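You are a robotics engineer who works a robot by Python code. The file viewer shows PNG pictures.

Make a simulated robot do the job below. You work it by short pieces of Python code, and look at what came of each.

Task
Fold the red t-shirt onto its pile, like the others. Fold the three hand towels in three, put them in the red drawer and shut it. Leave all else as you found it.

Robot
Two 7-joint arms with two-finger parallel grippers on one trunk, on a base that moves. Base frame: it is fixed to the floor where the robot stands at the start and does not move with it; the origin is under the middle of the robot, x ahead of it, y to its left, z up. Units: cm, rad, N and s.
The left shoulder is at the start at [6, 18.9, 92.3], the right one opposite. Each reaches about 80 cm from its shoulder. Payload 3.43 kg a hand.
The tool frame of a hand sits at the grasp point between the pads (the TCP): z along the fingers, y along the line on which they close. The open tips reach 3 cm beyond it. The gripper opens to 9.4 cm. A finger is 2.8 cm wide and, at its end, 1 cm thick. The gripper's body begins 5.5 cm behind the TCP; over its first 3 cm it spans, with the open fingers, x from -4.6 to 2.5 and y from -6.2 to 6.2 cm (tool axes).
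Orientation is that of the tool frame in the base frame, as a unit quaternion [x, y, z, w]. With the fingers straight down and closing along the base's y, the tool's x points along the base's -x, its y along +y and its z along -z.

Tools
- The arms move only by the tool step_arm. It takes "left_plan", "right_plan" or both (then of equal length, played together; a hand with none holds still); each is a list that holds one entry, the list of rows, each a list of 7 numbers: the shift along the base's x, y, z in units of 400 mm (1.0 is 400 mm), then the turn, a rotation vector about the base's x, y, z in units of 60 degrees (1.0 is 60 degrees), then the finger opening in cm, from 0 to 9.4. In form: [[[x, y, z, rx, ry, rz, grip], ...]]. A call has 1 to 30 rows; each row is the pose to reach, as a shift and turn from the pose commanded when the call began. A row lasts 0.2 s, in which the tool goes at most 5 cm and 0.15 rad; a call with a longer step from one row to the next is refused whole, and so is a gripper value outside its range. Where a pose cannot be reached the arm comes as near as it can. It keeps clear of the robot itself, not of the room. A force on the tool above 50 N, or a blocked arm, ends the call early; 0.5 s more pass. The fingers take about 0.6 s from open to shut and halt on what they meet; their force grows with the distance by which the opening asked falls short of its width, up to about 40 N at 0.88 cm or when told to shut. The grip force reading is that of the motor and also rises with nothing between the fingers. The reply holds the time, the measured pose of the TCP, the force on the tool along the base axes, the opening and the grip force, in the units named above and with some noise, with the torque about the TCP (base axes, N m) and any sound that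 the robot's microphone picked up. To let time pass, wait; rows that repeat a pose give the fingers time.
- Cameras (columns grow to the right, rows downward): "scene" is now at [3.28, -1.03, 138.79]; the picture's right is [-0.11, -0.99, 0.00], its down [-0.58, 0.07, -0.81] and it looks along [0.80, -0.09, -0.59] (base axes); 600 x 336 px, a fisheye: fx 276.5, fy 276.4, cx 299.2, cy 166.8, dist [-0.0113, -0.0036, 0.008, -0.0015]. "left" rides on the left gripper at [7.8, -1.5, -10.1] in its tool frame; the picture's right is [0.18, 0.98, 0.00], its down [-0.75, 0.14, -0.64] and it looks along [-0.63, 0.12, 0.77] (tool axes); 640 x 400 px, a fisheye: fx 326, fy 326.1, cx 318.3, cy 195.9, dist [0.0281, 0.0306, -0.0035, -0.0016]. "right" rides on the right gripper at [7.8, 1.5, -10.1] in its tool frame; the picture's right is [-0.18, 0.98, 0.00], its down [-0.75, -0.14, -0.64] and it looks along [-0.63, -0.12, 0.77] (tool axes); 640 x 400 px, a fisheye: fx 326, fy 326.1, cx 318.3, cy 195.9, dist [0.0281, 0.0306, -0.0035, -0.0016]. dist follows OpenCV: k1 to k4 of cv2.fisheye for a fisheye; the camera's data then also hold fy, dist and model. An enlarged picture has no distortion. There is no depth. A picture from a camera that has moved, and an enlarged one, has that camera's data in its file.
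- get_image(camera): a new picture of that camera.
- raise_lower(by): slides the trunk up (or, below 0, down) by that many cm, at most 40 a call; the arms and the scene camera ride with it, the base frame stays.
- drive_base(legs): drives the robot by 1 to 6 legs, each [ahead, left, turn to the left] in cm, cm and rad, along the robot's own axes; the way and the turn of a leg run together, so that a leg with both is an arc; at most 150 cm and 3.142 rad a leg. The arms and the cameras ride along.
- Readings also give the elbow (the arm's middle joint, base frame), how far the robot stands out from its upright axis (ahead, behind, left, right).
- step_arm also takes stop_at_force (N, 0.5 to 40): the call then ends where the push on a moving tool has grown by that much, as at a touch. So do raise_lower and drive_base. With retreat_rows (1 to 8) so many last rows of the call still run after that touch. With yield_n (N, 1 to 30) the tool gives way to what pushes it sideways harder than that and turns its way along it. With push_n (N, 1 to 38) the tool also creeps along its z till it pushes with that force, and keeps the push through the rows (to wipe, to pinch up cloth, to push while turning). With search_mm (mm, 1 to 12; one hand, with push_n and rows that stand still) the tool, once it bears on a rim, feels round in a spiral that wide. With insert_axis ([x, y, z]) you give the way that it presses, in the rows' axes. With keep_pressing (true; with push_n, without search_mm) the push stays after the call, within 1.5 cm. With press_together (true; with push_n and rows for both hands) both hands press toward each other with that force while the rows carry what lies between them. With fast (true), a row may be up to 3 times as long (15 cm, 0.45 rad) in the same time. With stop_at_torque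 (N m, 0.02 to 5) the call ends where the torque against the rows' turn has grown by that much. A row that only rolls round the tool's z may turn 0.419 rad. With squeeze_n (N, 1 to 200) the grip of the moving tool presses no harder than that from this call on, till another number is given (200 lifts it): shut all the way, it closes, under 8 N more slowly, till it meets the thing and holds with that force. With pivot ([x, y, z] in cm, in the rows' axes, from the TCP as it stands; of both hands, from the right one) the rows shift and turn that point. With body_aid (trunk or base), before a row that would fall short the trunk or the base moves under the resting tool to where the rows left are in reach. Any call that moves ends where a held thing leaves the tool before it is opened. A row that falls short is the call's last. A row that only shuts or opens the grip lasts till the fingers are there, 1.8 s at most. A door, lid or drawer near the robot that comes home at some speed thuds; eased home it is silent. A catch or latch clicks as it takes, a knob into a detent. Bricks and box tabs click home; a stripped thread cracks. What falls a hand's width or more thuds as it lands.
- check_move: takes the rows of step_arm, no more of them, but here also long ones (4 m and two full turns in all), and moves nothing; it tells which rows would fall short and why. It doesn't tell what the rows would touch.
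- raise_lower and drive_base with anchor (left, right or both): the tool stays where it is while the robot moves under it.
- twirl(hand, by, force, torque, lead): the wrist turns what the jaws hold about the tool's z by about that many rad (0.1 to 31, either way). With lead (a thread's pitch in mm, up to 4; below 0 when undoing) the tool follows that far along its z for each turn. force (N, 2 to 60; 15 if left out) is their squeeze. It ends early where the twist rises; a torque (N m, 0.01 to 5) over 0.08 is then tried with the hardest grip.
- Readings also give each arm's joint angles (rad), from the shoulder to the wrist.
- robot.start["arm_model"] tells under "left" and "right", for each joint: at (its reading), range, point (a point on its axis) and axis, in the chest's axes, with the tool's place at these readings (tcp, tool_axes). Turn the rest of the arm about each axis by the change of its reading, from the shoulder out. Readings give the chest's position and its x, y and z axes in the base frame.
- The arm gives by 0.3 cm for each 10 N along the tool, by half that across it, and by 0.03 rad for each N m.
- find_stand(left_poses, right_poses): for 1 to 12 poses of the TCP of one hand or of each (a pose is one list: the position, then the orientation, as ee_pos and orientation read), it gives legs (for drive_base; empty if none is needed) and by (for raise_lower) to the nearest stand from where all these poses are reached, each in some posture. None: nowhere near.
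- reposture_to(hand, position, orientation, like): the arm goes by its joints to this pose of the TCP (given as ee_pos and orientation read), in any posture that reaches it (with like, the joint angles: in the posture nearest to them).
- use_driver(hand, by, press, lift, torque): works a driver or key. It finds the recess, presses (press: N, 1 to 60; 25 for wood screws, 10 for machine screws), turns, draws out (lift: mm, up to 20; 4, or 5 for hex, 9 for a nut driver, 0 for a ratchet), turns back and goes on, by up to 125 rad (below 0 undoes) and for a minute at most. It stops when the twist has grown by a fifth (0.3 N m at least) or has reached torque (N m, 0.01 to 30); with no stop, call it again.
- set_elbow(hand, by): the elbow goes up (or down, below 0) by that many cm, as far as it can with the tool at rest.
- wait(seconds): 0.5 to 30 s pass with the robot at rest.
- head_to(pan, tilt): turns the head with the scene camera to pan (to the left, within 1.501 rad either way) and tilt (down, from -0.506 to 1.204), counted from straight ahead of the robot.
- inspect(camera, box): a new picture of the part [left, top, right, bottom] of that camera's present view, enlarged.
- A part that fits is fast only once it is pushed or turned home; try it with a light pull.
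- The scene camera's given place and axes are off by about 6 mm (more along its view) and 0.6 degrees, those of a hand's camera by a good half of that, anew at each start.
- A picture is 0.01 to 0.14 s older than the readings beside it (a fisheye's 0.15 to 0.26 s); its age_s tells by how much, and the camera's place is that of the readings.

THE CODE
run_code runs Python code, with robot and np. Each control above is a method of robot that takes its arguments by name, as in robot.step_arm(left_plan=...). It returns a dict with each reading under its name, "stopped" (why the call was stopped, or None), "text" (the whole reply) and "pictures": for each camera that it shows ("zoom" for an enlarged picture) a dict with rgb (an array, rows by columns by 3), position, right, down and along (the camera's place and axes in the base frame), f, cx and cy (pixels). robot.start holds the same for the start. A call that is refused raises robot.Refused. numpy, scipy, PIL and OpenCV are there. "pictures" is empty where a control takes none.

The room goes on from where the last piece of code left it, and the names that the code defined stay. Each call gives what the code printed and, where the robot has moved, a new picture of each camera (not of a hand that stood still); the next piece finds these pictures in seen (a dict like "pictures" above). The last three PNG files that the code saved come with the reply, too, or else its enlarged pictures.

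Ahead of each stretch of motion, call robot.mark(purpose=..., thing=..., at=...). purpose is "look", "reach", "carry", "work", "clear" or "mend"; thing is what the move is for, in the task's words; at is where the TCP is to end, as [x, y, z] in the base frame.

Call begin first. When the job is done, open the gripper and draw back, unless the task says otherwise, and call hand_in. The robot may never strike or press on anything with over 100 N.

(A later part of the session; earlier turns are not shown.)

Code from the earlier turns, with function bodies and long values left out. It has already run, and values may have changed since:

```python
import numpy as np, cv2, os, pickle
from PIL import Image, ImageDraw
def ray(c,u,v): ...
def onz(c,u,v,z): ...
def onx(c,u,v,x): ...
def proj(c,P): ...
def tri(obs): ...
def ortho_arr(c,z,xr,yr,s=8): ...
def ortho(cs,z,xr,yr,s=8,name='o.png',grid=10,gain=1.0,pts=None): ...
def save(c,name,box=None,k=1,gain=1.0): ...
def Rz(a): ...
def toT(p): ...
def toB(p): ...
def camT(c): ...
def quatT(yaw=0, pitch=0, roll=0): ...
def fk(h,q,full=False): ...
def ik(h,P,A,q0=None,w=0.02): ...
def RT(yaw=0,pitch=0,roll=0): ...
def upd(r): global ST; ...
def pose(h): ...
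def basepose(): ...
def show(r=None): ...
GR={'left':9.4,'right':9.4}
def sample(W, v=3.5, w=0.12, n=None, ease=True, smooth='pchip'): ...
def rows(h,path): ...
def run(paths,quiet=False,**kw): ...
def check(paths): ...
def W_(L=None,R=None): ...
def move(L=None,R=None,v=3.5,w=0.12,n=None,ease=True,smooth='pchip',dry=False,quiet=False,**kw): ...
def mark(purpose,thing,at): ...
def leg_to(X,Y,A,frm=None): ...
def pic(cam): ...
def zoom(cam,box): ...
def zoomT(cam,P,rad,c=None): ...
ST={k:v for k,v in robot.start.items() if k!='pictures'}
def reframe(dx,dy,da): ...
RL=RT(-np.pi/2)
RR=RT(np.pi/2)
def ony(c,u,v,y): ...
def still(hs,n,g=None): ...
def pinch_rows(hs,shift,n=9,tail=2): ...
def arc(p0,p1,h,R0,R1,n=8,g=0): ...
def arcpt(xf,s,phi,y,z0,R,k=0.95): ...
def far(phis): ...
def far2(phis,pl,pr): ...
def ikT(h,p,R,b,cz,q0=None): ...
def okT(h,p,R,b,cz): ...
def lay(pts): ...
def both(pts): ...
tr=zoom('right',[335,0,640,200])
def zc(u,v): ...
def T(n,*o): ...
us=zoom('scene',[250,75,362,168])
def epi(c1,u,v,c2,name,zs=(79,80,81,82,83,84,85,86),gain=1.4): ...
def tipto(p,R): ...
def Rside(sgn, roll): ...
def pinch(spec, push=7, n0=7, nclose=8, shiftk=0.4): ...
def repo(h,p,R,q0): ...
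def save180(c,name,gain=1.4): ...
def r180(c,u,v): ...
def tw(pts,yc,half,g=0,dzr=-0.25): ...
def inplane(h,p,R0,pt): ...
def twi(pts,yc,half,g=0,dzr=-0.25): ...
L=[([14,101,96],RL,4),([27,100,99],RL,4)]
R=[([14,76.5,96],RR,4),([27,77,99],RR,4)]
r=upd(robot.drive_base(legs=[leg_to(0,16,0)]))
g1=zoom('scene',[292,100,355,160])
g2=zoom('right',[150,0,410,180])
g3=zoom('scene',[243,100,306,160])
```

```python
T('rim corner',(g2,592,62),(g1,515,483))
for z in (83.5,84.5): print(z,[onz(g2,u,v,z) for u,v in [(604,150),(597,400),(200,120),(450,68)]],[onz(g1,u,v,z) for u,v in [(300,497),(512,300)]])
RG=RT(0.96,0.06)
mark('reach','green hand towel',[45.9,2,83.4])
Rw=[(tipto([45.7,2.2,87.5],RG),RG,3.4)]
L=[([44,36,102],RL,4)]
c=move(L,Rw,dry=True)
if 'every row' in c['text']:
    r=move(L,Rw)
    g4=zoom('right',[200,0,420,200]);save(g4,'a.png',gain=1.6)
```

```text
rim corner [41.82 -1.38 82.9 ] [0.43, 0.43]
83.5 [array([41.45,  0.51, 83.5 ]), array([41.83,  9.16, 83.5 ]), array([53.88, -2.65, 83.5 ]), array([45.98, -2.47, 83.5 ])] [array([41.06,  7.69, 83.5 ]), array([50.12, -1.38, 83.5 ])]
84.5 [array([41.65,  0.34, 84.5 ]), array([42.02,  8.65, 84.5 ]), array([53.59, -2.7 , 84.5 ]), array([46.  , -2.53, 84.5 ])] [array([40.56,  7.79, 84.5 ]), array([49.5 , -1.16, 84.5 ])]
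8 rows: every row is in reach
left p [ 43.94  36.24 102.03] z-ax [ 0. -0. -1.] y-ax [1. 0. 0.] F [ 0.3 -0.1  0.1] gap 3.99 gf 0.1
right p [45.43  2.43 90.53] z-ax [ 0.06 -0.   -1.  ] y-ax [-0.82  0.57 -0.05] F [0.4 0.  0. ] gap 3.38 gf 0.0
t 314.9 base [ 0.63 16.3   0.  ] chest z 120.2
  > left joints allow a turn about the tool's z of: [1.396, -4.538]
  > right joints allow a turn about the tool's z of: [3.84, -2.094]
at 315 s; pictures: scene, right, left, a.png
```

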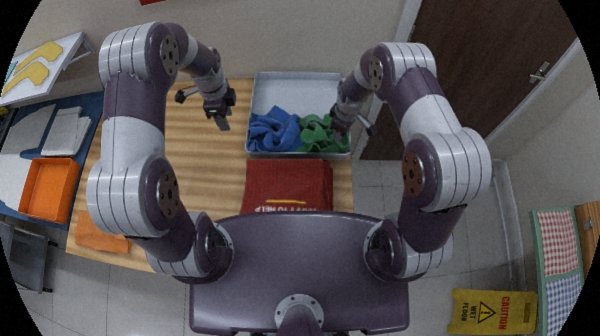

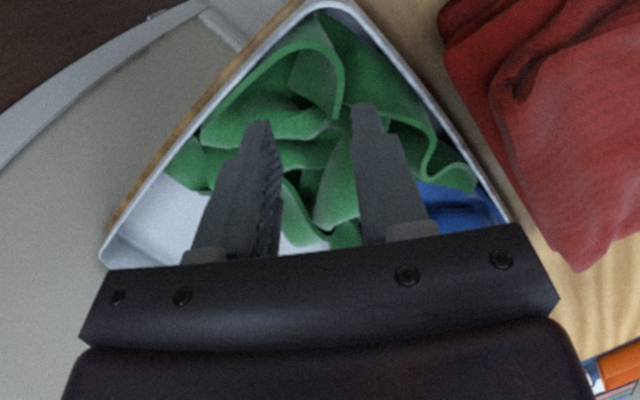

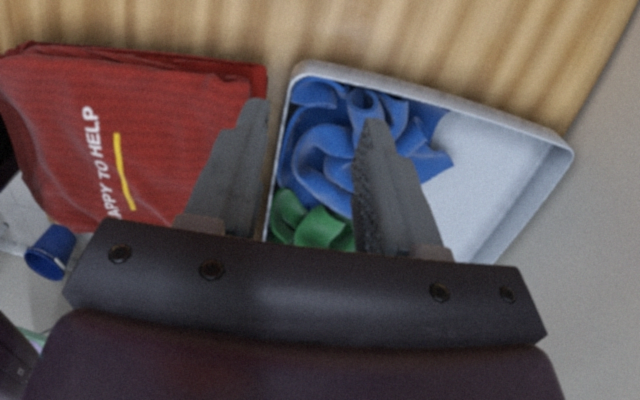

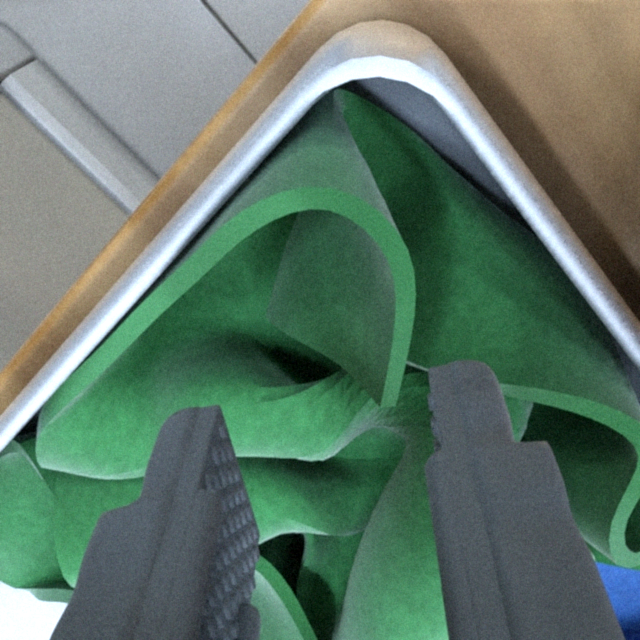

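```python
G=T('G1',(g4,390,406),(g2,478,260));Dn=T('down',(g4,272,320),(g2,415,175));Bd=T('bend',(g4,385,230),(g2,545,150))
def overlay(c,tip,R,g,name,gain=1.5):
    I=Image.fromarray(np.clip(c['rgb']*gain,0,255).astype(np.uint8));D=ImageDraw.Draw(I)
    for s in(-1,1):
        for back,th,col in((0,1,(255,255,0)),(3,2,(255,120,0))):
            Q=[np.array(tip)-back*R[:,2]+R[:,0]*a*1.4+R[:,1]*s*(g/2+b_*th) for a,b_ in((-1,0),(1,0),(1,1),(-1,1),(-1,0))]
            D.line([tuple(x) for x in proj(c,np.array(Q))],fill=col,width=2)
    I.save(name)
overlay(g4,[46.0,1.9,80.6],RG,3.2,'a.png');overlay(g2,[46.0,1.9,80.6],RG,3.2,'b.png')
```

```text
G1 [45.77  3.46 82.92] [0.27, 0.27]
down [47.68  0.97 79.11] [0.22, 0.22]
bend [43.15  0.56 82.73] [0.27, 0.27]
at 315 s; pictures: a.png, b.png
```

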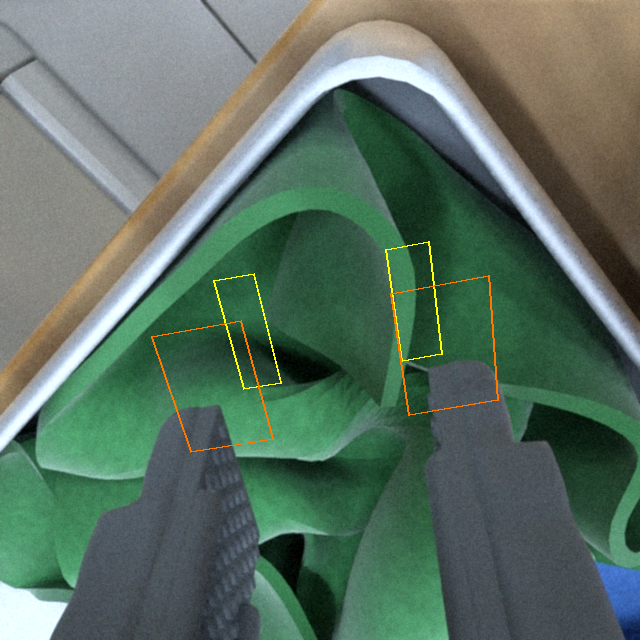

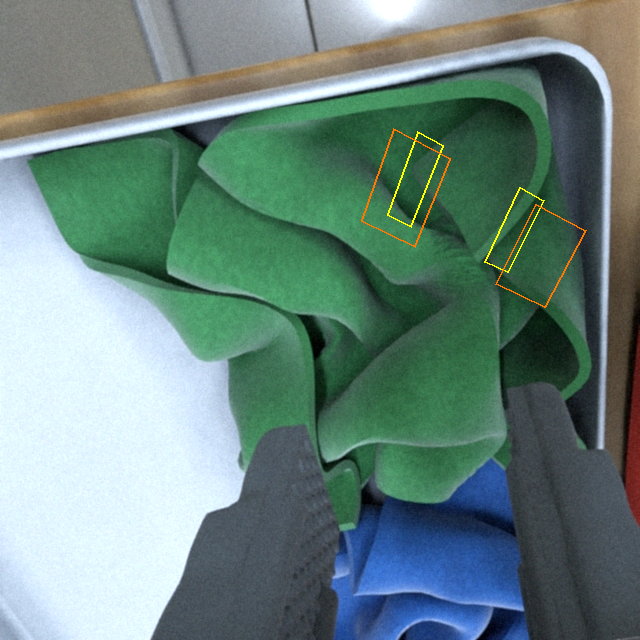

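```python
Rw=[(tipto([45.1,2.15,84.5],RG),RG,2.9),(tipto([45.35,2.05,80.7],RG),RG,2.9)]
r=move(None,Rw,v=1.5,stop_at_force=5)
g5=zoom('right',[220,20,400,200]);save(g5,'a.png',gain=1.6)
```

```text
left p [ 43.95  36.21 102.03] z-ax [ 0. -0. -1.] y-ax [1. 0. 0.] F [ 0.3 -0.1  0. ] gap 3.99 gf 0.1
right p [45.15  2.07 83.71] z-ax [ 0.06  0.   -1.  ] y-ax [-0.82  0.58 -0.04] F [-0.1  0.7  0. ] gap 2.79 gf 0.1
t 318.2 base [ 0.63 16.3   0.  ] chest z 120.2
  > right joints allow a turn about the tool's z of: [3.84, -2.094]
at 318 s; pictures: scene, right, a.png
```

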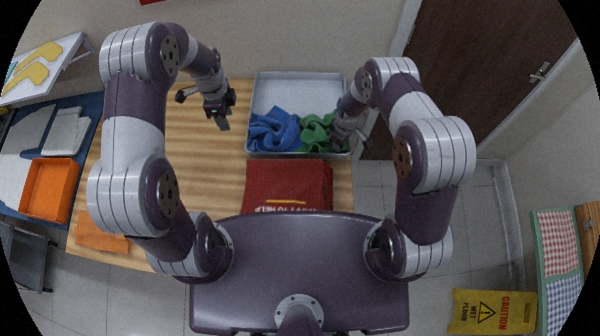

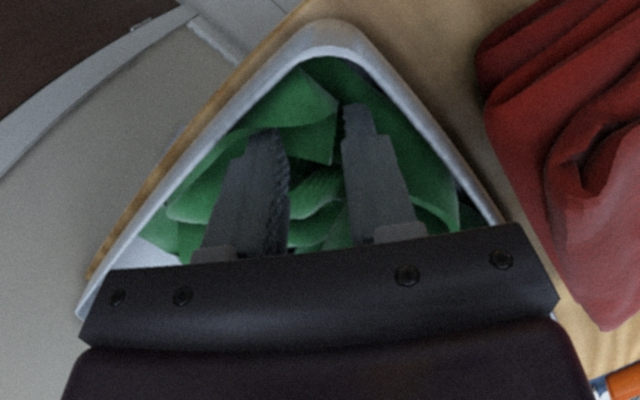

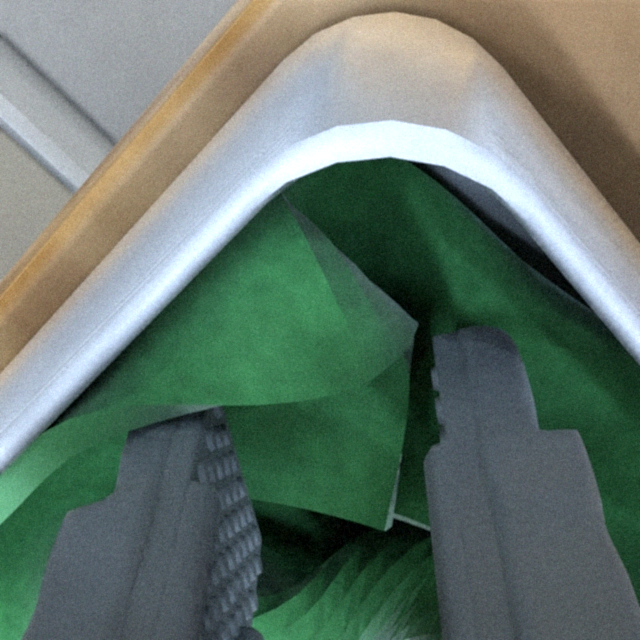

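```python
p,Rq=pose('right')
r=run({'right':[(p+np.array([-0.4,0.3,0])*min(1,i/3),Rq,g) for i,g in enumerate((2.2,1.5,0.9,0.3,0,0))]})
g5=zoom('right',[220,20,400,200]);save(g5,'a.png',gain=1.6)
mark('carry','green hand towel',[46,8,128])
Rw=[([45.5,3,91],RG,0),([47,6,101],RT(1.25,0.12),0),([47,8,109],RT(np.pi/2,0.2),0)]
c=move(None,Rw,v=2.5,dry=True)
if 'every row' in c['text'] and ST['right_finger_gap']>0.2:
    r=move(None,Rw,v=2.5)
    g6=zoom('scene',[255,70,365,180]);save(g6,'b.png',gain=1.4)
```

```text
left p [ 43.95  36.21 102.03] z-ax [ 0. -0. -1.] y-ax [1. 0. 0.] F [ 0.3 -0.1  0. ] gap 3.99 gf 0.0
right p [44.71  2.4  83.72] z-ax [ 0.06  0.   -1.  ] y-ax [-0.82  0.58 -0.05] F [-0.2  0.2  0. ] gap 0.0 gf 31.1
t 320.4 base [ 0.63 16.3   0.  ] chest z 120.2
  > right joints allow a turn about the tool's z of: [3.665, -2.094]
13 rows: every row is in reach
at 320 s; pictures: scene, right, a.png
```

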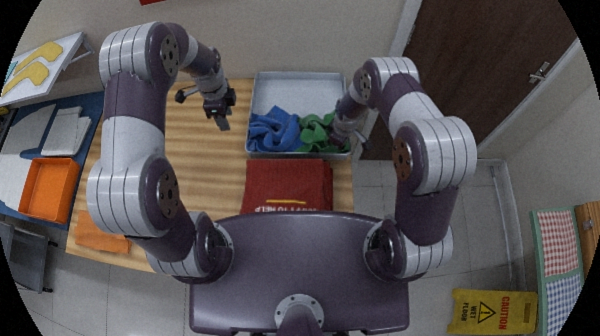

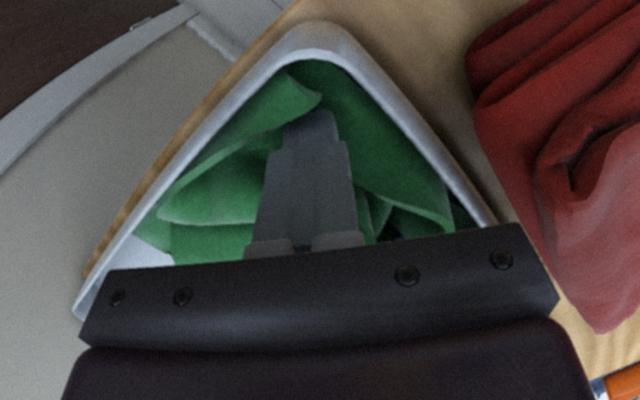

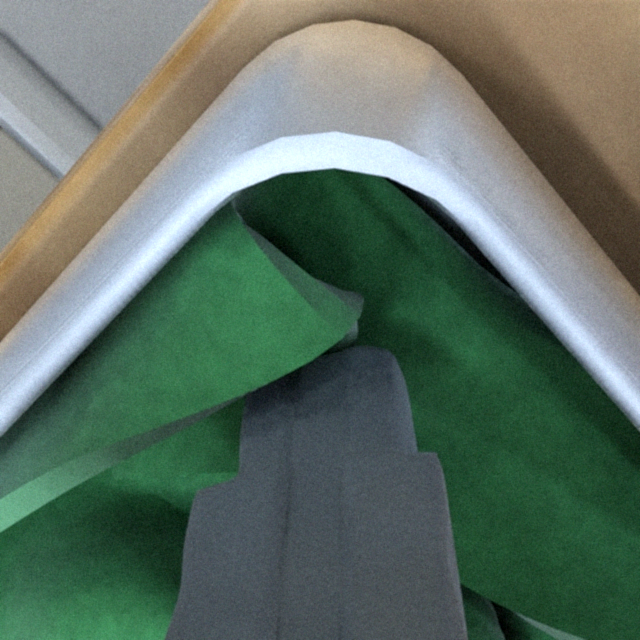

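```python
mark('mend','green hand towel',[45.5,2.4,90])
r=move(None,[(tipto([45.4,2.3,87.5],RG),RG,3.6)],v=2)
g5=zoom('right',[200,0,420,200]);save(g5,'a.png',gain=1.6)
g6=zoom('scene',[292,100,355,160]);save(g6,'b.png',gain=1.6)
```

```text
left p [ 43.95  36.21 102.02] z-ax [ 0. -0. -1.] y-ax [1. 0. 0.] F [ 0.3 -0.1 -0.1] gap 3.99 gf 0.1
right p [45.29  2.25 90.45] z-ax [ 0.06 -0.01 -1.  ] y-ax [-0.82  0.58 -0.05] F [-0.1  0.   0. ] gap 3.7 gf 0.0
t 322.6 base [ 0.63 16.3   0.  ] chest z 120.2
  > right joints allow a turn about the tool's z of: [3.665, -2.094]
at 323 s; pictures: scene, right, a.png, b.png
```

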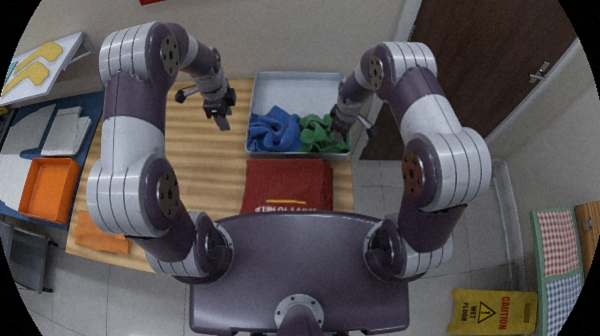

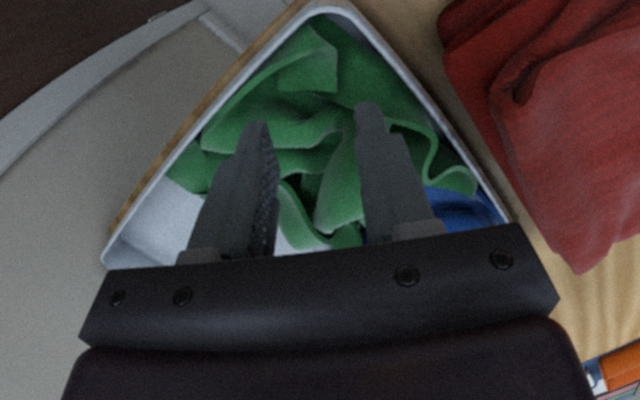

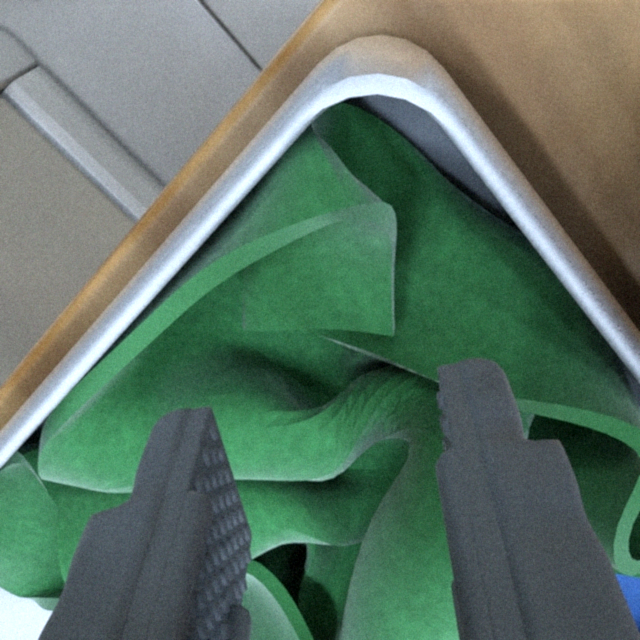

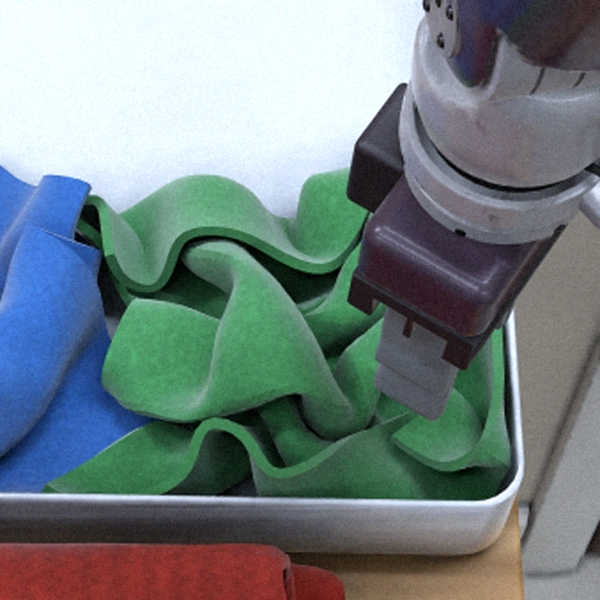

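```python
print([onz(g2,u,v,79.1) for u,v in [(28,160),(78,252),(168,132),(172,215),(165,280)]])
RG=RT(np.pi/2,0.0)
Rw=[([52,2,91.5],RT(1.3,0.03),4.5),([57.5,0.8,89.5],RG,5)]
c=move(None,Rw,v=2.5,dry=True)
if 'every row' in c['text']:
    mark('reach','green hand towel',[57.5,0.8,82])
    r=move(None,Rw,v=2.5)
    g7=zoom('right',[200,0,440,220]);save(g7,'a.png',gain=1.5)
```

```text
[array([62.05, -2.45, 79.1 ]), array([61.85,  0.87, 79.1 ]), array([56.45, -2.3 , 79.1 ]), array([57.48,  0.31, 79.1 ]), array([58.81,  2.55, 79.1 ])]
8 rows: every row is in reach
left p [ 43.93  36.22 102.03] z-ax [ 0. -0. -1.] y-ax [1. 0. 0.] F [ 0.3 -0.1 -0.2] gap 3.99 gf 0.0
right p [57.54  0.73 89.47] z-ax [-0. -0. -1.] y-ax [-1.  0.  0.] F [ 0.1  0.3 -0.3] gap 5.0 gf 0.0
t 324.6 base [ 0.63 16.3   0.  ] chest z 120.2
  > right joints allow a turn about the tool's z of: [4.363, -1.396]
at 325 s; pictures: scene, right, a.png
```

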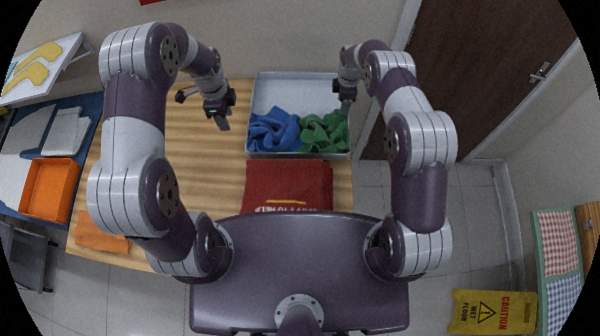

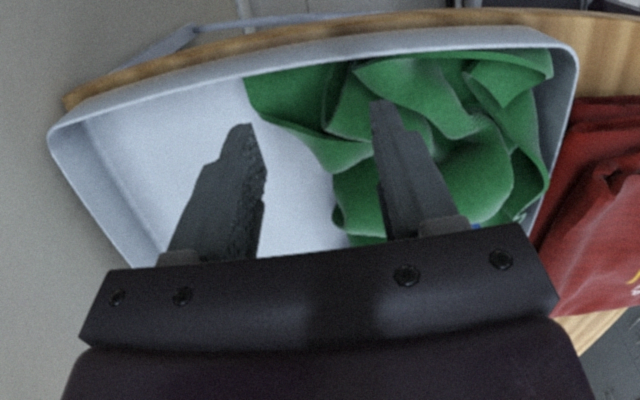

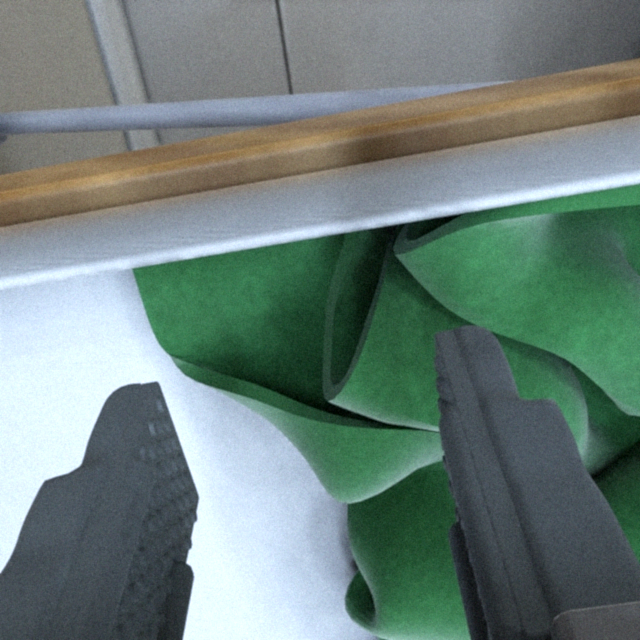

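```python
RH=RT(0,0.3)
Rw=[([58.5,0.8,88],RT(0.8,0.15),1.5),(tipto([60.1,0.3,82.5],RH),RH,0),(tipto([60.2,0.3,79.9],RH),RH,0)]
c=move(None,Rw+[(tipto([66.5,4.5,79],RH),RH,0)],v=2.5,dry=True)
if 'every row' in c['text']:
    r=move(None,Rw,v=2.5,stop_at_force=None) if False else move(None,Rw,v=2.5,quiet=True)
    g8=zoom('right',[200,0,440,220]);save(g8,'a.png',gain=1.5)
    show(r)
```

```text
20 rows: every row is in reach
left p [ 43.94  36.2  102.03] z-ax [ 0. -0. -1.] y-ax [1. 0. 0.] F [ 0.3 -0.1  0. ] gap 3.99 gf 0.0
right p [59.3   0.32 82.84] z-ax [ 0.3   0.   -0.95] y-ax [-0.  1. -0.] F [0.4 0.5 0.3] gap 0.0 gf 31.2
t 328.5 base [ 0.63 16.3   0.  ] chest z 120.2
  > right joints allow a turn about the tool's z of: [2.793, -3.142]
at 328 s; pictures: scene, right, a.png
```

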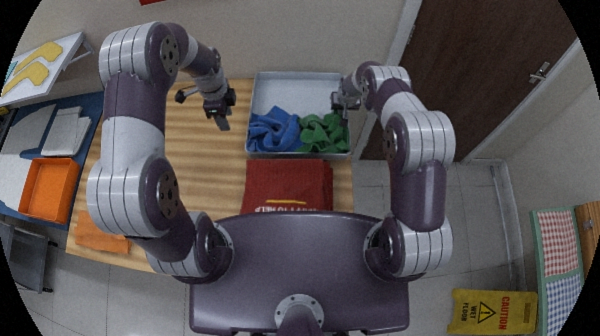

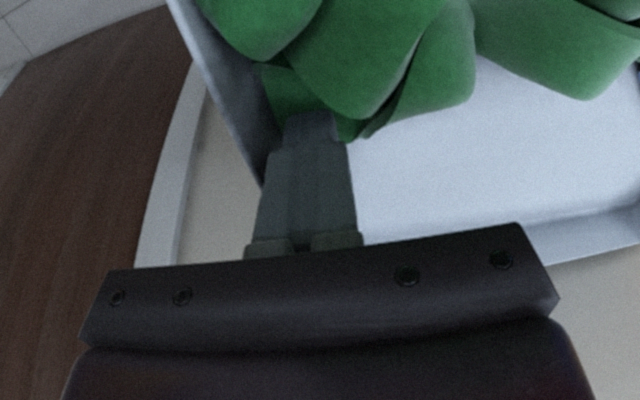

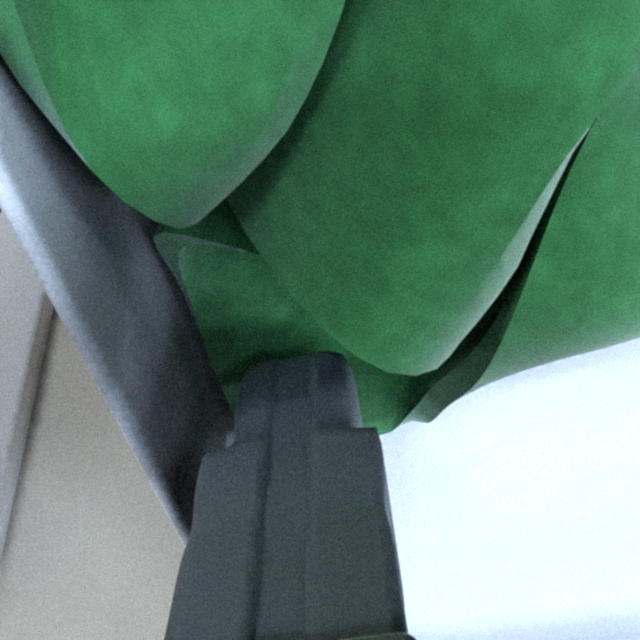

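```python
mark('work','green hand towel',[66,4.5,82])
p=pose('right')[0]
path=[(p,RH,0)]*9+[(p+np.array([6.5,3.8,0])*u,RH,0) for u in np.linspace(0,1,7)[1:]]+[(p+[6.5,3.8,0],RH,0)]
r=run({'right':path},push_n=3.5)
p=pose('right')[0]
r=move(None,[(p+[-0.3,0,2],RH,0),(p+[-1.5,0,5.5],RH,5.4)],v=2)
g8=zoom('right',[200,0,440,220]);save(g8,'a.png',gain=1.5)
g6=zoom('scene',[292,85,360,153]);save(g6,'b.png',gain=1.3)
```

```text
left p [ 43.93  36.22 102.04] z-ax [ 0. -0. -1.] y-ax [1. 0. 0.] F [ 0.3 -0.1  0. ] gap 3.99 gf 0.1
right p [66.14  4.09 81.87] z-ax [ 0.29  0.   -0.96] y-ax [-0.  1. -0.] F [0.2 0.2 1.1] gap 0.0 gf 31.4
t 332.0 base [ 0.63 16.3   0.  ] chest z 120.21
  > right joints allow a turn about the tool's z of: [2.793, -3.142]
left p [ 43.9   36.24 102.01] z-ax [ 0. -0. -1.] y-ax [1. 0. 0.] F [ 0.4 -0.1  0. ] gap 3.99 gf 0.1
right p [64.59  4.14 87.24] z-ax [ 0.3   0.   -0.95] y-ax [0. 1. 0.] F [-0.1  0.  -0.5] gap 5.42 gf 0.0
t 333.5 base [ 0.63 16.3   0.  ] chest z 120.21
  > right joints allow a turn about the tool's z of: [2.793, -3.142]
at 333 s; pictures: scene, right, a.png, b.png
```

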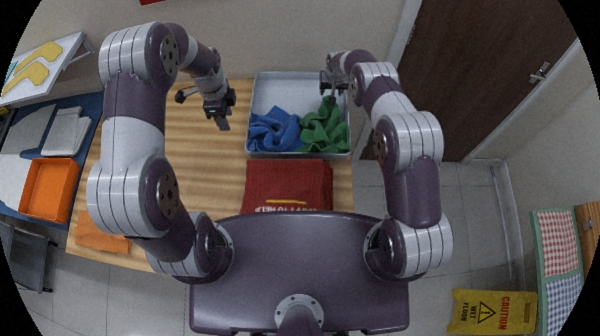

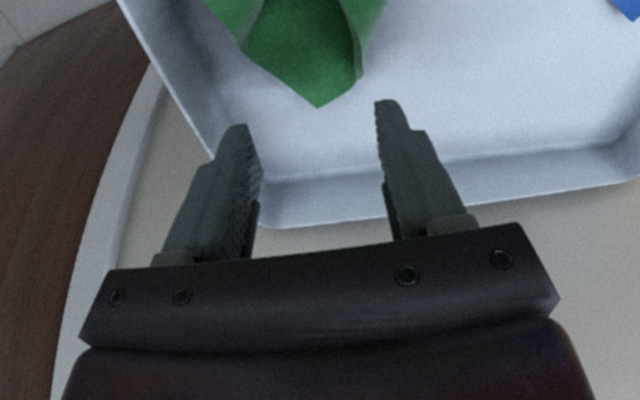

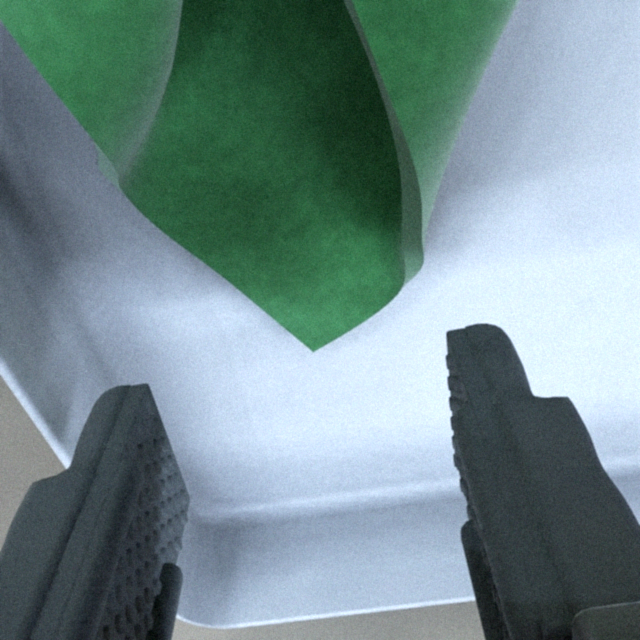

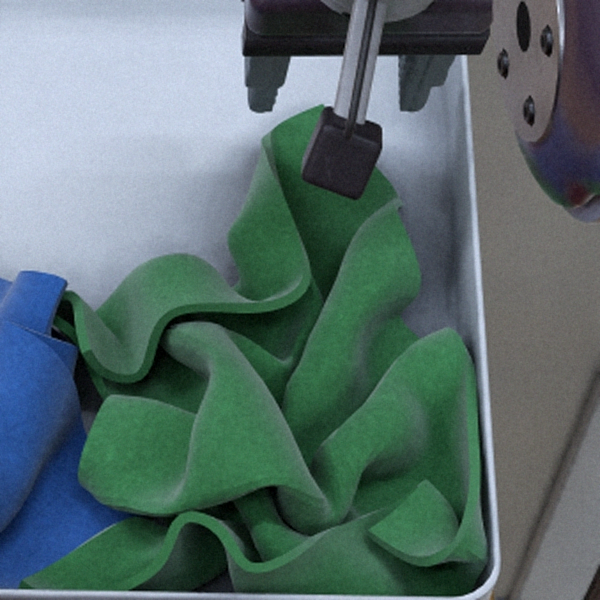

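```python
Q=[onz(g8,u,v,79.1) for u,v in [(314,350),(135,205),(402,285)]];print(Q)
tip=Q[0];cx=tip[0]-2.6;cy=tip[1]-0.3
mark('reach','green hand towel',[cx-0.9,cy,82])
r=move(None,[(tipto([cx-0.6,cy,81.5],RH),RH,6.6),(tipto([cx-0.2,cy,79.6],RH),RH,6.6)],v=2,quiet=True)
r=pinch({'right':[0,0,0]},push=6,n0=7,nclose=11)
g9=zoom('right',[220,10,420,200]);save(g9,'a.png',gain=1.5)
```

```text
[array([67.8 ,  3.94, 79.1 ]), array([62.87,  0.87, 79.1 ]), array([66.26,  6.44, 79.1 ])]
left p [ 43.88  36.25 102.01] z-ax [ 0. -0. -1.] y-ax [1. 0. 0.] F [0.4 0.  0. ] gap 3.99 gf 0.1
right p [64.5   3.63 81.96] z-ax [ 0.3   0.   -0.95] y-ax [-0.  1.  0.] F [-0.4  0.7  7.4] gap 0.78 gf 9.0
t 344.5 base [ 0.63 16.3   0.  ] chest z 120.21
  > right joints allow a turn about the tool's z of: [2.793, -3.142]
at 345 s; pictures: scene, right, a.png
```

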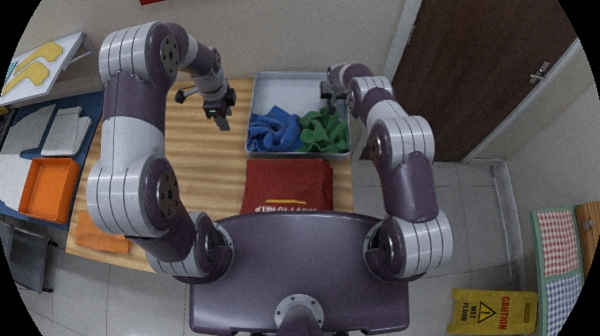

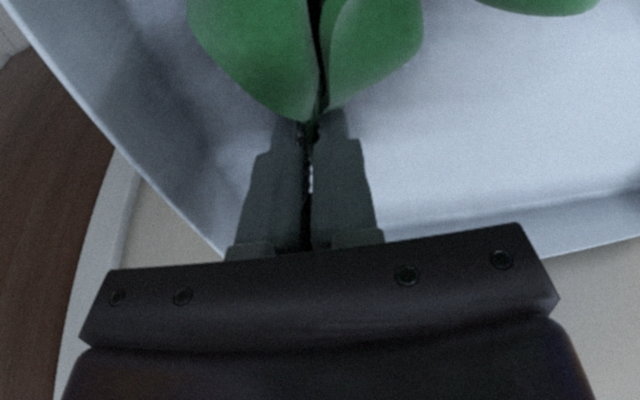

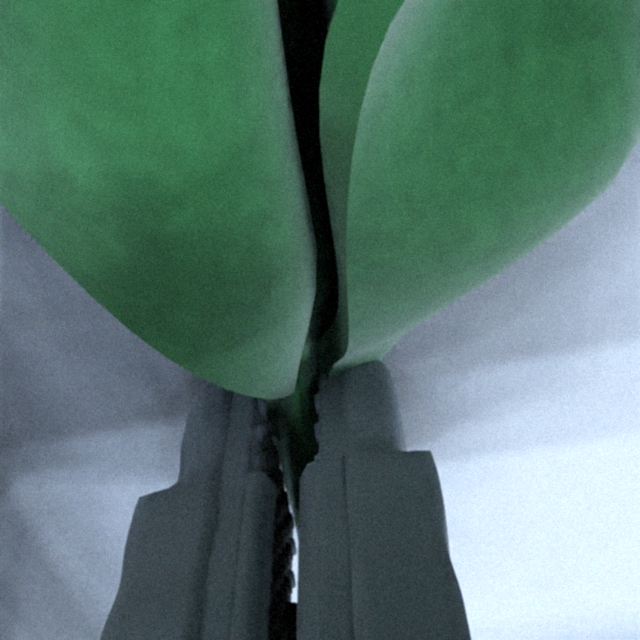

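```python
mark('carry','green hand towel',[38,55,133])
Rw=[([63,4,88],RH,0),([57,6,101],RT(0,0.35),0),([51,8,114],RT(0,0.4),0)]
c=move(None,Rw,v=3,dry=True)
if 'every row' in c['text']:
    r=move(None,Rw,v=3)
    if not r['stopped']:
        r=upd(robot.raise_lower(by=20.5)); show(r)
        g6=zoom('scene',[260,70,380,190]);save(g6,'b.png',gain=1.4)
```

```text
14 rows: every row is in reach
left p [ 43.93  36.26 101.99] z-ax [ 0. -0. -1.] y-ax [1. 0. 0.] F [ 0.3  0.  -0.1] gap 3.99 gf 0.1
right p [ 50.9    7.99 113.73] z-ax [ 0.38 -0.01 -0.92] y-ax [ 0.    1.   -0.01] F [ 0.1 -0.1 -1. ] gap 0.76 gf 8.7
t 347.7 base [ 0.63 16.3   0.  ] chest z 120.2
  > right joints allow a turn about the tool's z of: [2.618, -3.491]
left p [ 43.98  36.32 122.39] z-ax [ 0. -0. -1.] y-ax [1. 0. 0.] F [ 0.3 -0.1  0.1] gap 3.99 gf 0.0
right p [ 50.93   7.98 134.11] z-ax [ 0.38 -0.01 -0.92] y-ax [ 0.    1.   -0.01] F [-0.2 -0.1 -0.9] gap 0.76 gf 8.0
t 351.4 base [ 0.63 16.3   0.  ] chest z 140.48
at 352 s; pictures: scene, right, left, b.png
```

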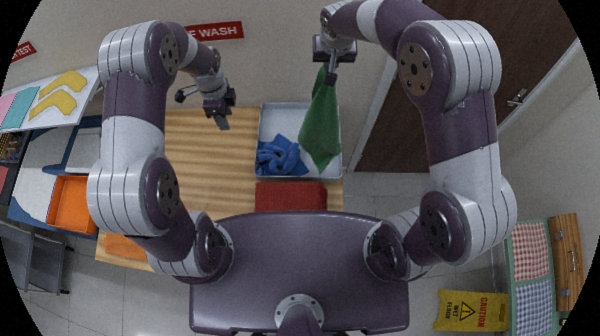

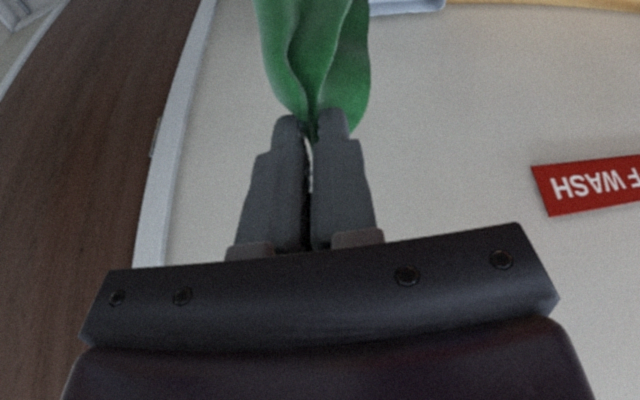

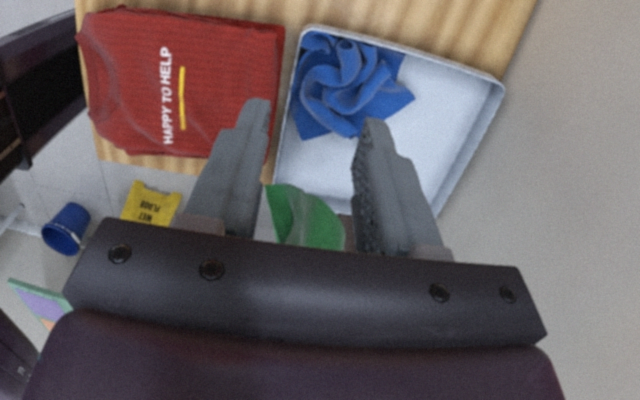

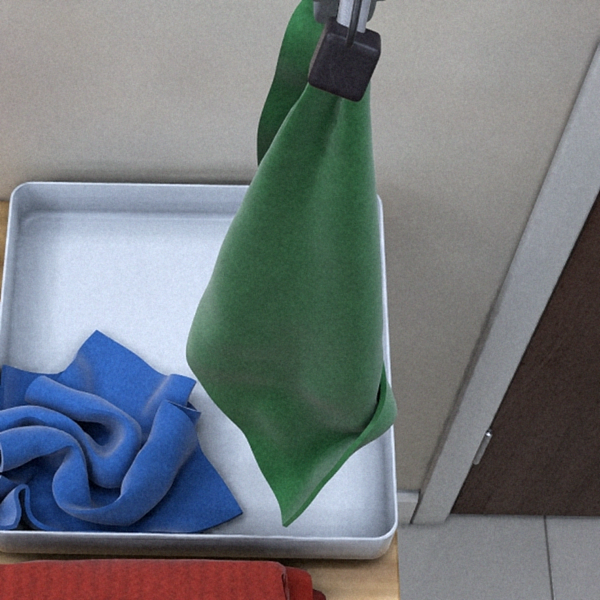

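```python
C={k:camT(v) for k,v in seen.items()}
P=T('tip',(g6,285,526),(C['left'],265,186))
if P[2]>85.5:
    r=upd(robot.drive_base(legs=[leg_to(-8,70,0)]))
    Rw=[([34,62,128.5],RT(0,0.2),0)]
    L=[([36,88,114],Rside(-1,0.4),4.5),([35,85,108],Rz(-0.15)@Rside(-1,0.75),4.5)]
    Rw=[([38,62,131.5],RT(0,0.3),0)]+Rw
    c=move(L,Rw,v=2.5,dry=True)
    if 'every row' in c['text']: r=move(L,Rw,v=2.5)
```

```text
tip [39.68  8.7  88.88] [0.17, 0.17]
9 rows: every row is in reach
left p [ 35.06  84.79 108.09] z-ax [-0.1  -0.67 -0.73] y-ax [ 0.99 -0.15  0.  ] F [-0.3  1.5  0.2] gap 4.6 gf 0.0
right p [ 34.    61.76 128.48] z-ax [ 0.2  -0.   -0.98] y-ax [ 0.  1. -0.] F [ 0.  -0.1 -0.9] gap 0.76 gf 8.3
t 361.4 base [-8.   69.76 -0.01] chest z 140.49
  > left joints allow a turn about the tool's z of: [0.349, -5.76]
  > right joints allow a turn about the tool's z of: [2.618, -3.316]
at 362 s; pictures: scene, right, left
```

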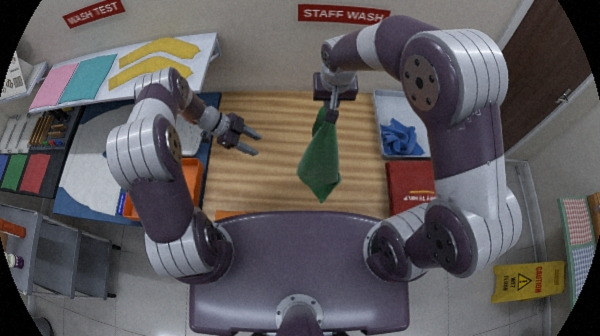

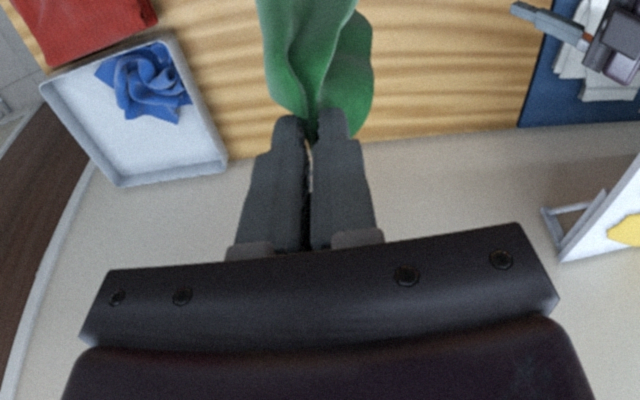

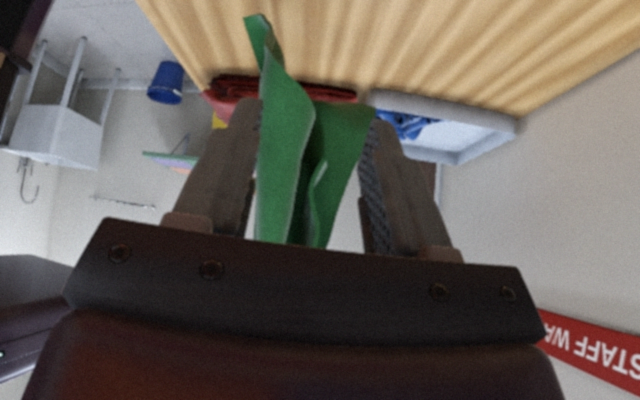

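```python
v1=zoom('left',[190,0,440,250]);save180(v1,'a.png',1.6)
v2=zoom('right',[220,0,420,100]);save(v2,'b.png',gain=1.5)
v3=zoom('scene',[270,100,375,205]);save(v3,'c.png',gain=1.6)
```

```text
at 366 s; pictures: a.png, b.png, c.png
```

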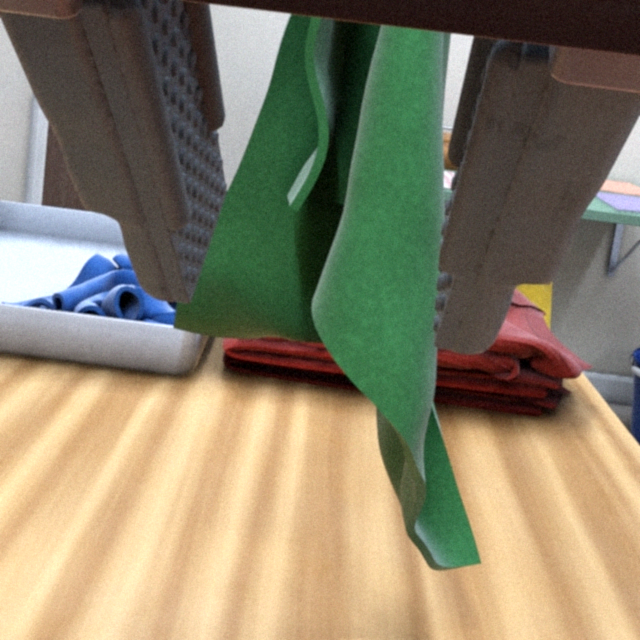

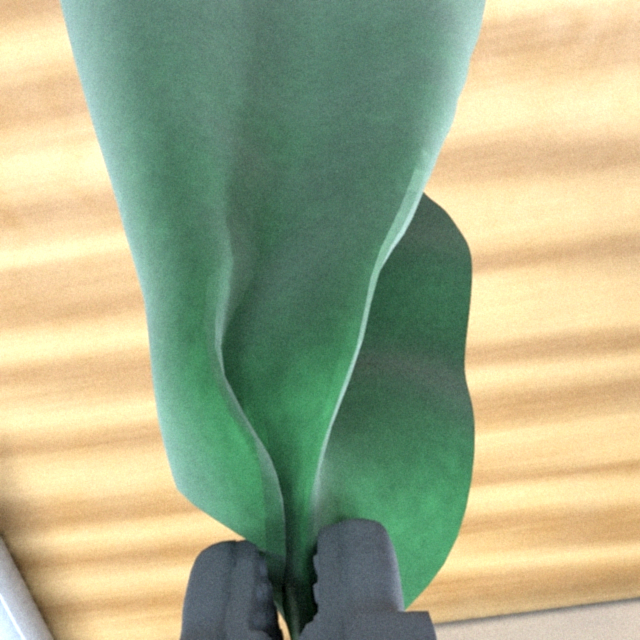

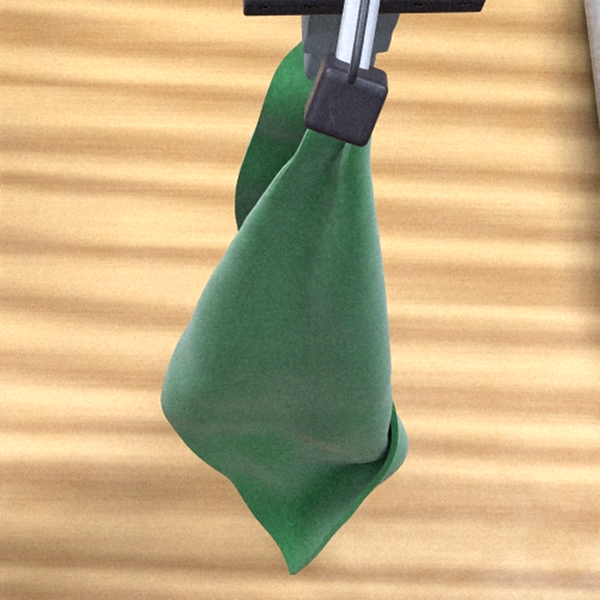

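```python
I=Image.fromarray(np.clip(v2['rgb']*1.4,0,255).astype(np.uint8));D=ImageDraw.Draw(I)
J=Image.fromarray(np.clip(v3['rgb']*1.6,0,255).astype(np.uint8));E=ImageDraw.Draw(J)
for (u,v),col in (((295,207),(255,0,0)),((322,140),(0,0,255)),((312,50),(255,0,255))):
  for y in range(60,73):
    P=ony(v1,639-u,639-v,y)
    for c,dd in((v2,D),(v3,E)):
        a,b=proj(c,P);dd.ellipse([a-2,b-2,a+2,b+2],fill=col);dd.text((a+3,b-12),'%g'%y,fill=col)
    if y in(64,66,68): print((u,v),P)
I.save('a.png');J.save('b.png')
```

```text
(295, 207) [ 34.76  64.   101.93]
(295, 207) [ 34.8   66.   102.43]
(295, 207) [ 34.84  68.   102.93]
(322, 140) [ 33.88  64.   105.36]
(322, 140) [ 33.98  66.   105.65]
(322, 140) [ 34.07  68.   105.94]
(312, 50) [ 34.9   64.   109.54]
(312, 50) [ 34.94  66.   109.59]
(312, 50) [ 34.97  68.   109.63]
at 366 s; pictures: a.png, b.png
```

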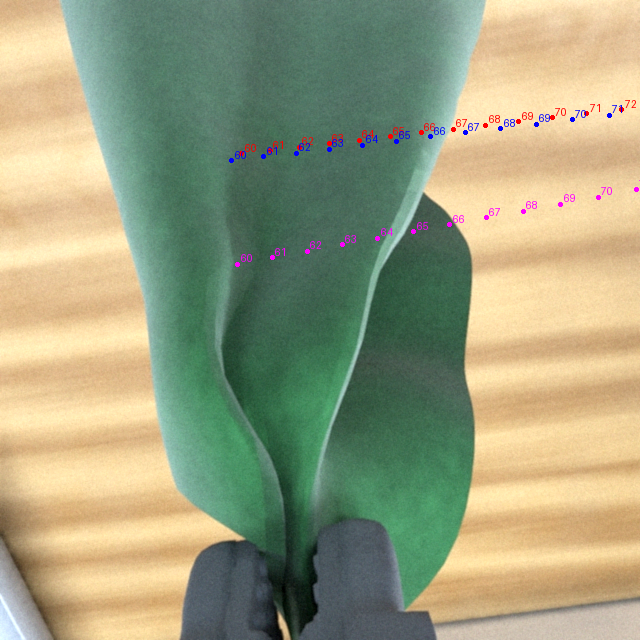

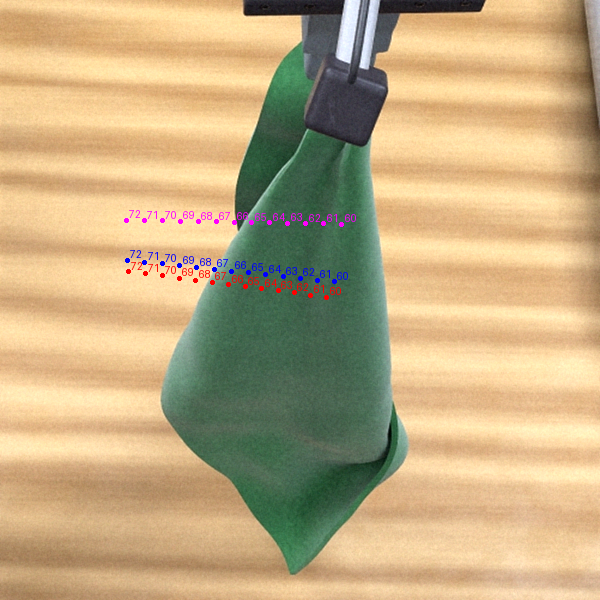

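```python
MA=Rz(-0.35)@Rside(-1,0.7)
mark('reach','green hand towel',[35.5,66,105])
L=[(tipto([37.5,71.5,108],MA),MA,3.4)]
c=move(L,None,v=2.5,dry=True)
if 'every row' in c['text']:
    r=move(L,None,v=2.5)
    v4=zoom('left',[200,30,420,250]);save180(v4,'a.png',1.6)
```

```text
7 rows: every row is in reach
left p [ 38.12  73.29 110.28] z-ax [-0.22 -0.6  -0.77] y-ax [ 0.94 -0.35  0.  ] F [-0.3  0.8 -0.1] gap 3.3 gf 0.0
right p [ 33.99  61.71 128.48] z-ax [ 0.2  -0.   -0.98] y-ax [ 0.  1. -0.] F [ 0.2  0.3 -0.9] gap 0.76 gf 7.8
t 368.9 base [-8.   69.76 -0.01] chest z 140.6
  > left joints allow a turn about the tool's z of: [0.524, -5.585]
at 370 s; pictures: scene, left, a.png
```

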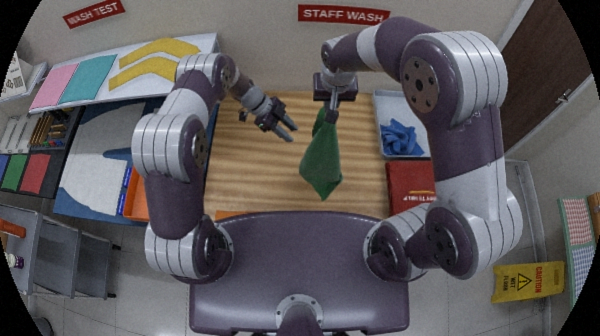

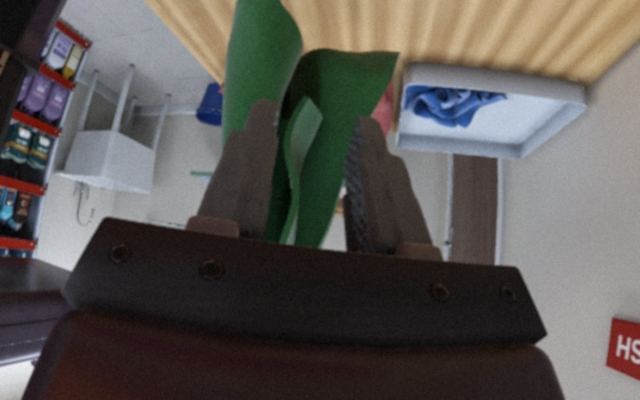

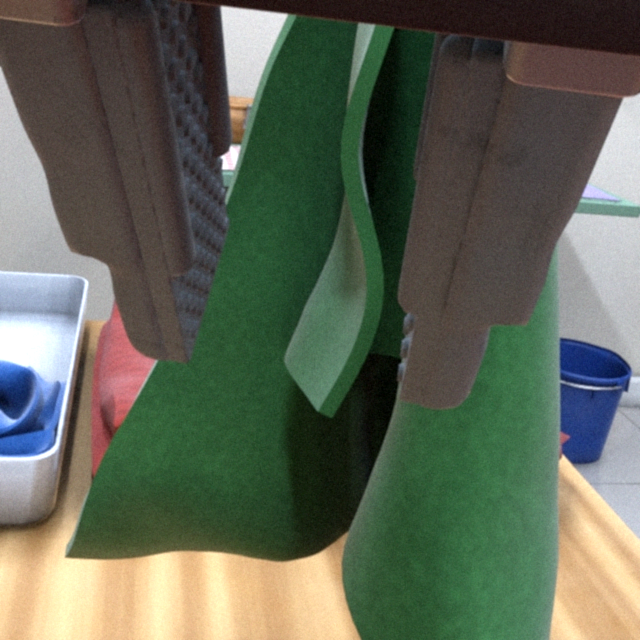

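```python
K=T('corner',r180(v4,328,414),r180(v1,297,210))
K2=T('long edge bend',r180(v4,286,360),r180(v1,287,197))
K3=T('short edge',r180(v4,378,285),r180(v1,324,140))
K4=T('short edge2',r180(v4,350,150),r180(v1,311,60))
K5=T('lobe',r180(v4,344,570),r180(v1,312,305))
K6=T('long corner',r180(v4,68,556),r180(v1,175,328))
v5=zoom('left',[200,30,420,250]);save180(v5,'a.png',1.6)
```

```text
corner [ 34.66  65.89 102.31] [0.05, 0.05]
long edge bend [ 35.1   62.36 102.09] [0.13, 0.13]
short edge [ 33.78  65.7  105.76] [0.17, 0.17]
short edge2 [ 34.86  65.26 109.23] [0.12, 0.12]
lobe [33.52 66.   97.82] [0.11, 0.11]
long corner [40.88 57.26 91.98] [0.11, 0.11]
at 370 s; pictures: a.png
```

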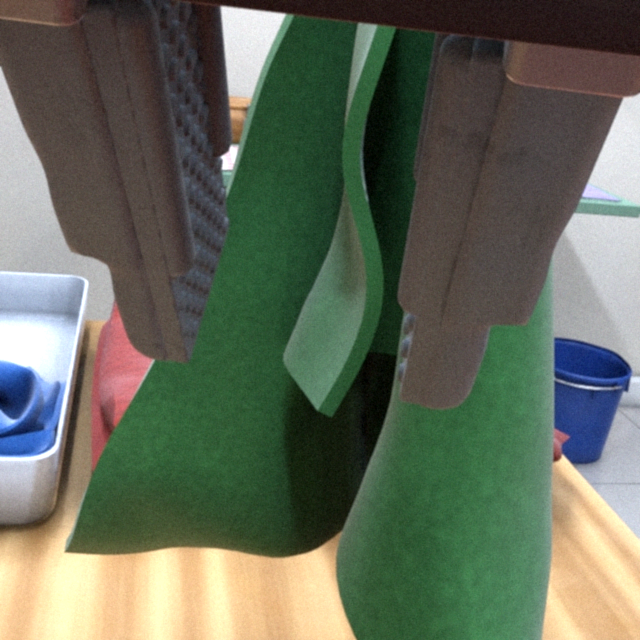

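```python
print(pose('left'), pose('right'), basepose(), GR)
cs=pic('scene'); cl=pic('left'); cr=pic('right')
save(cs,'s.png',None,2,1.0) if False else None
import inspect as _i
```

```text
(array([ 38.12,  73.29, 110.28]), array([[ 0.27,  0.94, -0.22],
       [ 0.72, -0.35, -0.6 ],
       [-0.64,  0.  , -0.77]])) (array([ 33.99,  61.71, 128.48]), array([[-0.98,  0.  ,  0.2 ],
       [ 0.  ,  1.  , -0.  ],
       [-0.2 , -0.  , -0.98]])) [-8.   69.76 -0.01] {'left': 3.4, 'right': 0.0}
at 370 s; pictures: none, as the robot has not moved
```

```python
MA=pose('left')[1]
overlay(cl,[34.5,63.6,102.6],MA,3.0,'l.png')
overlay(cs,[34.5,63.6,102.6],MA,3.0,'s.png',1.1)
save(cr,'r.png',None,1,1.4)
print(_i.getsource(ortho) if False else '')
print(proj(cl,np.array([[34.66,65.89,102.3]])),proj(cs,np.array([[34.66,65.89,102.3]])))
```

```text
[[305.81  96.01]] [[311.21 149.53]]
at 370 s; pictures: l.png, s.png, r.png
```

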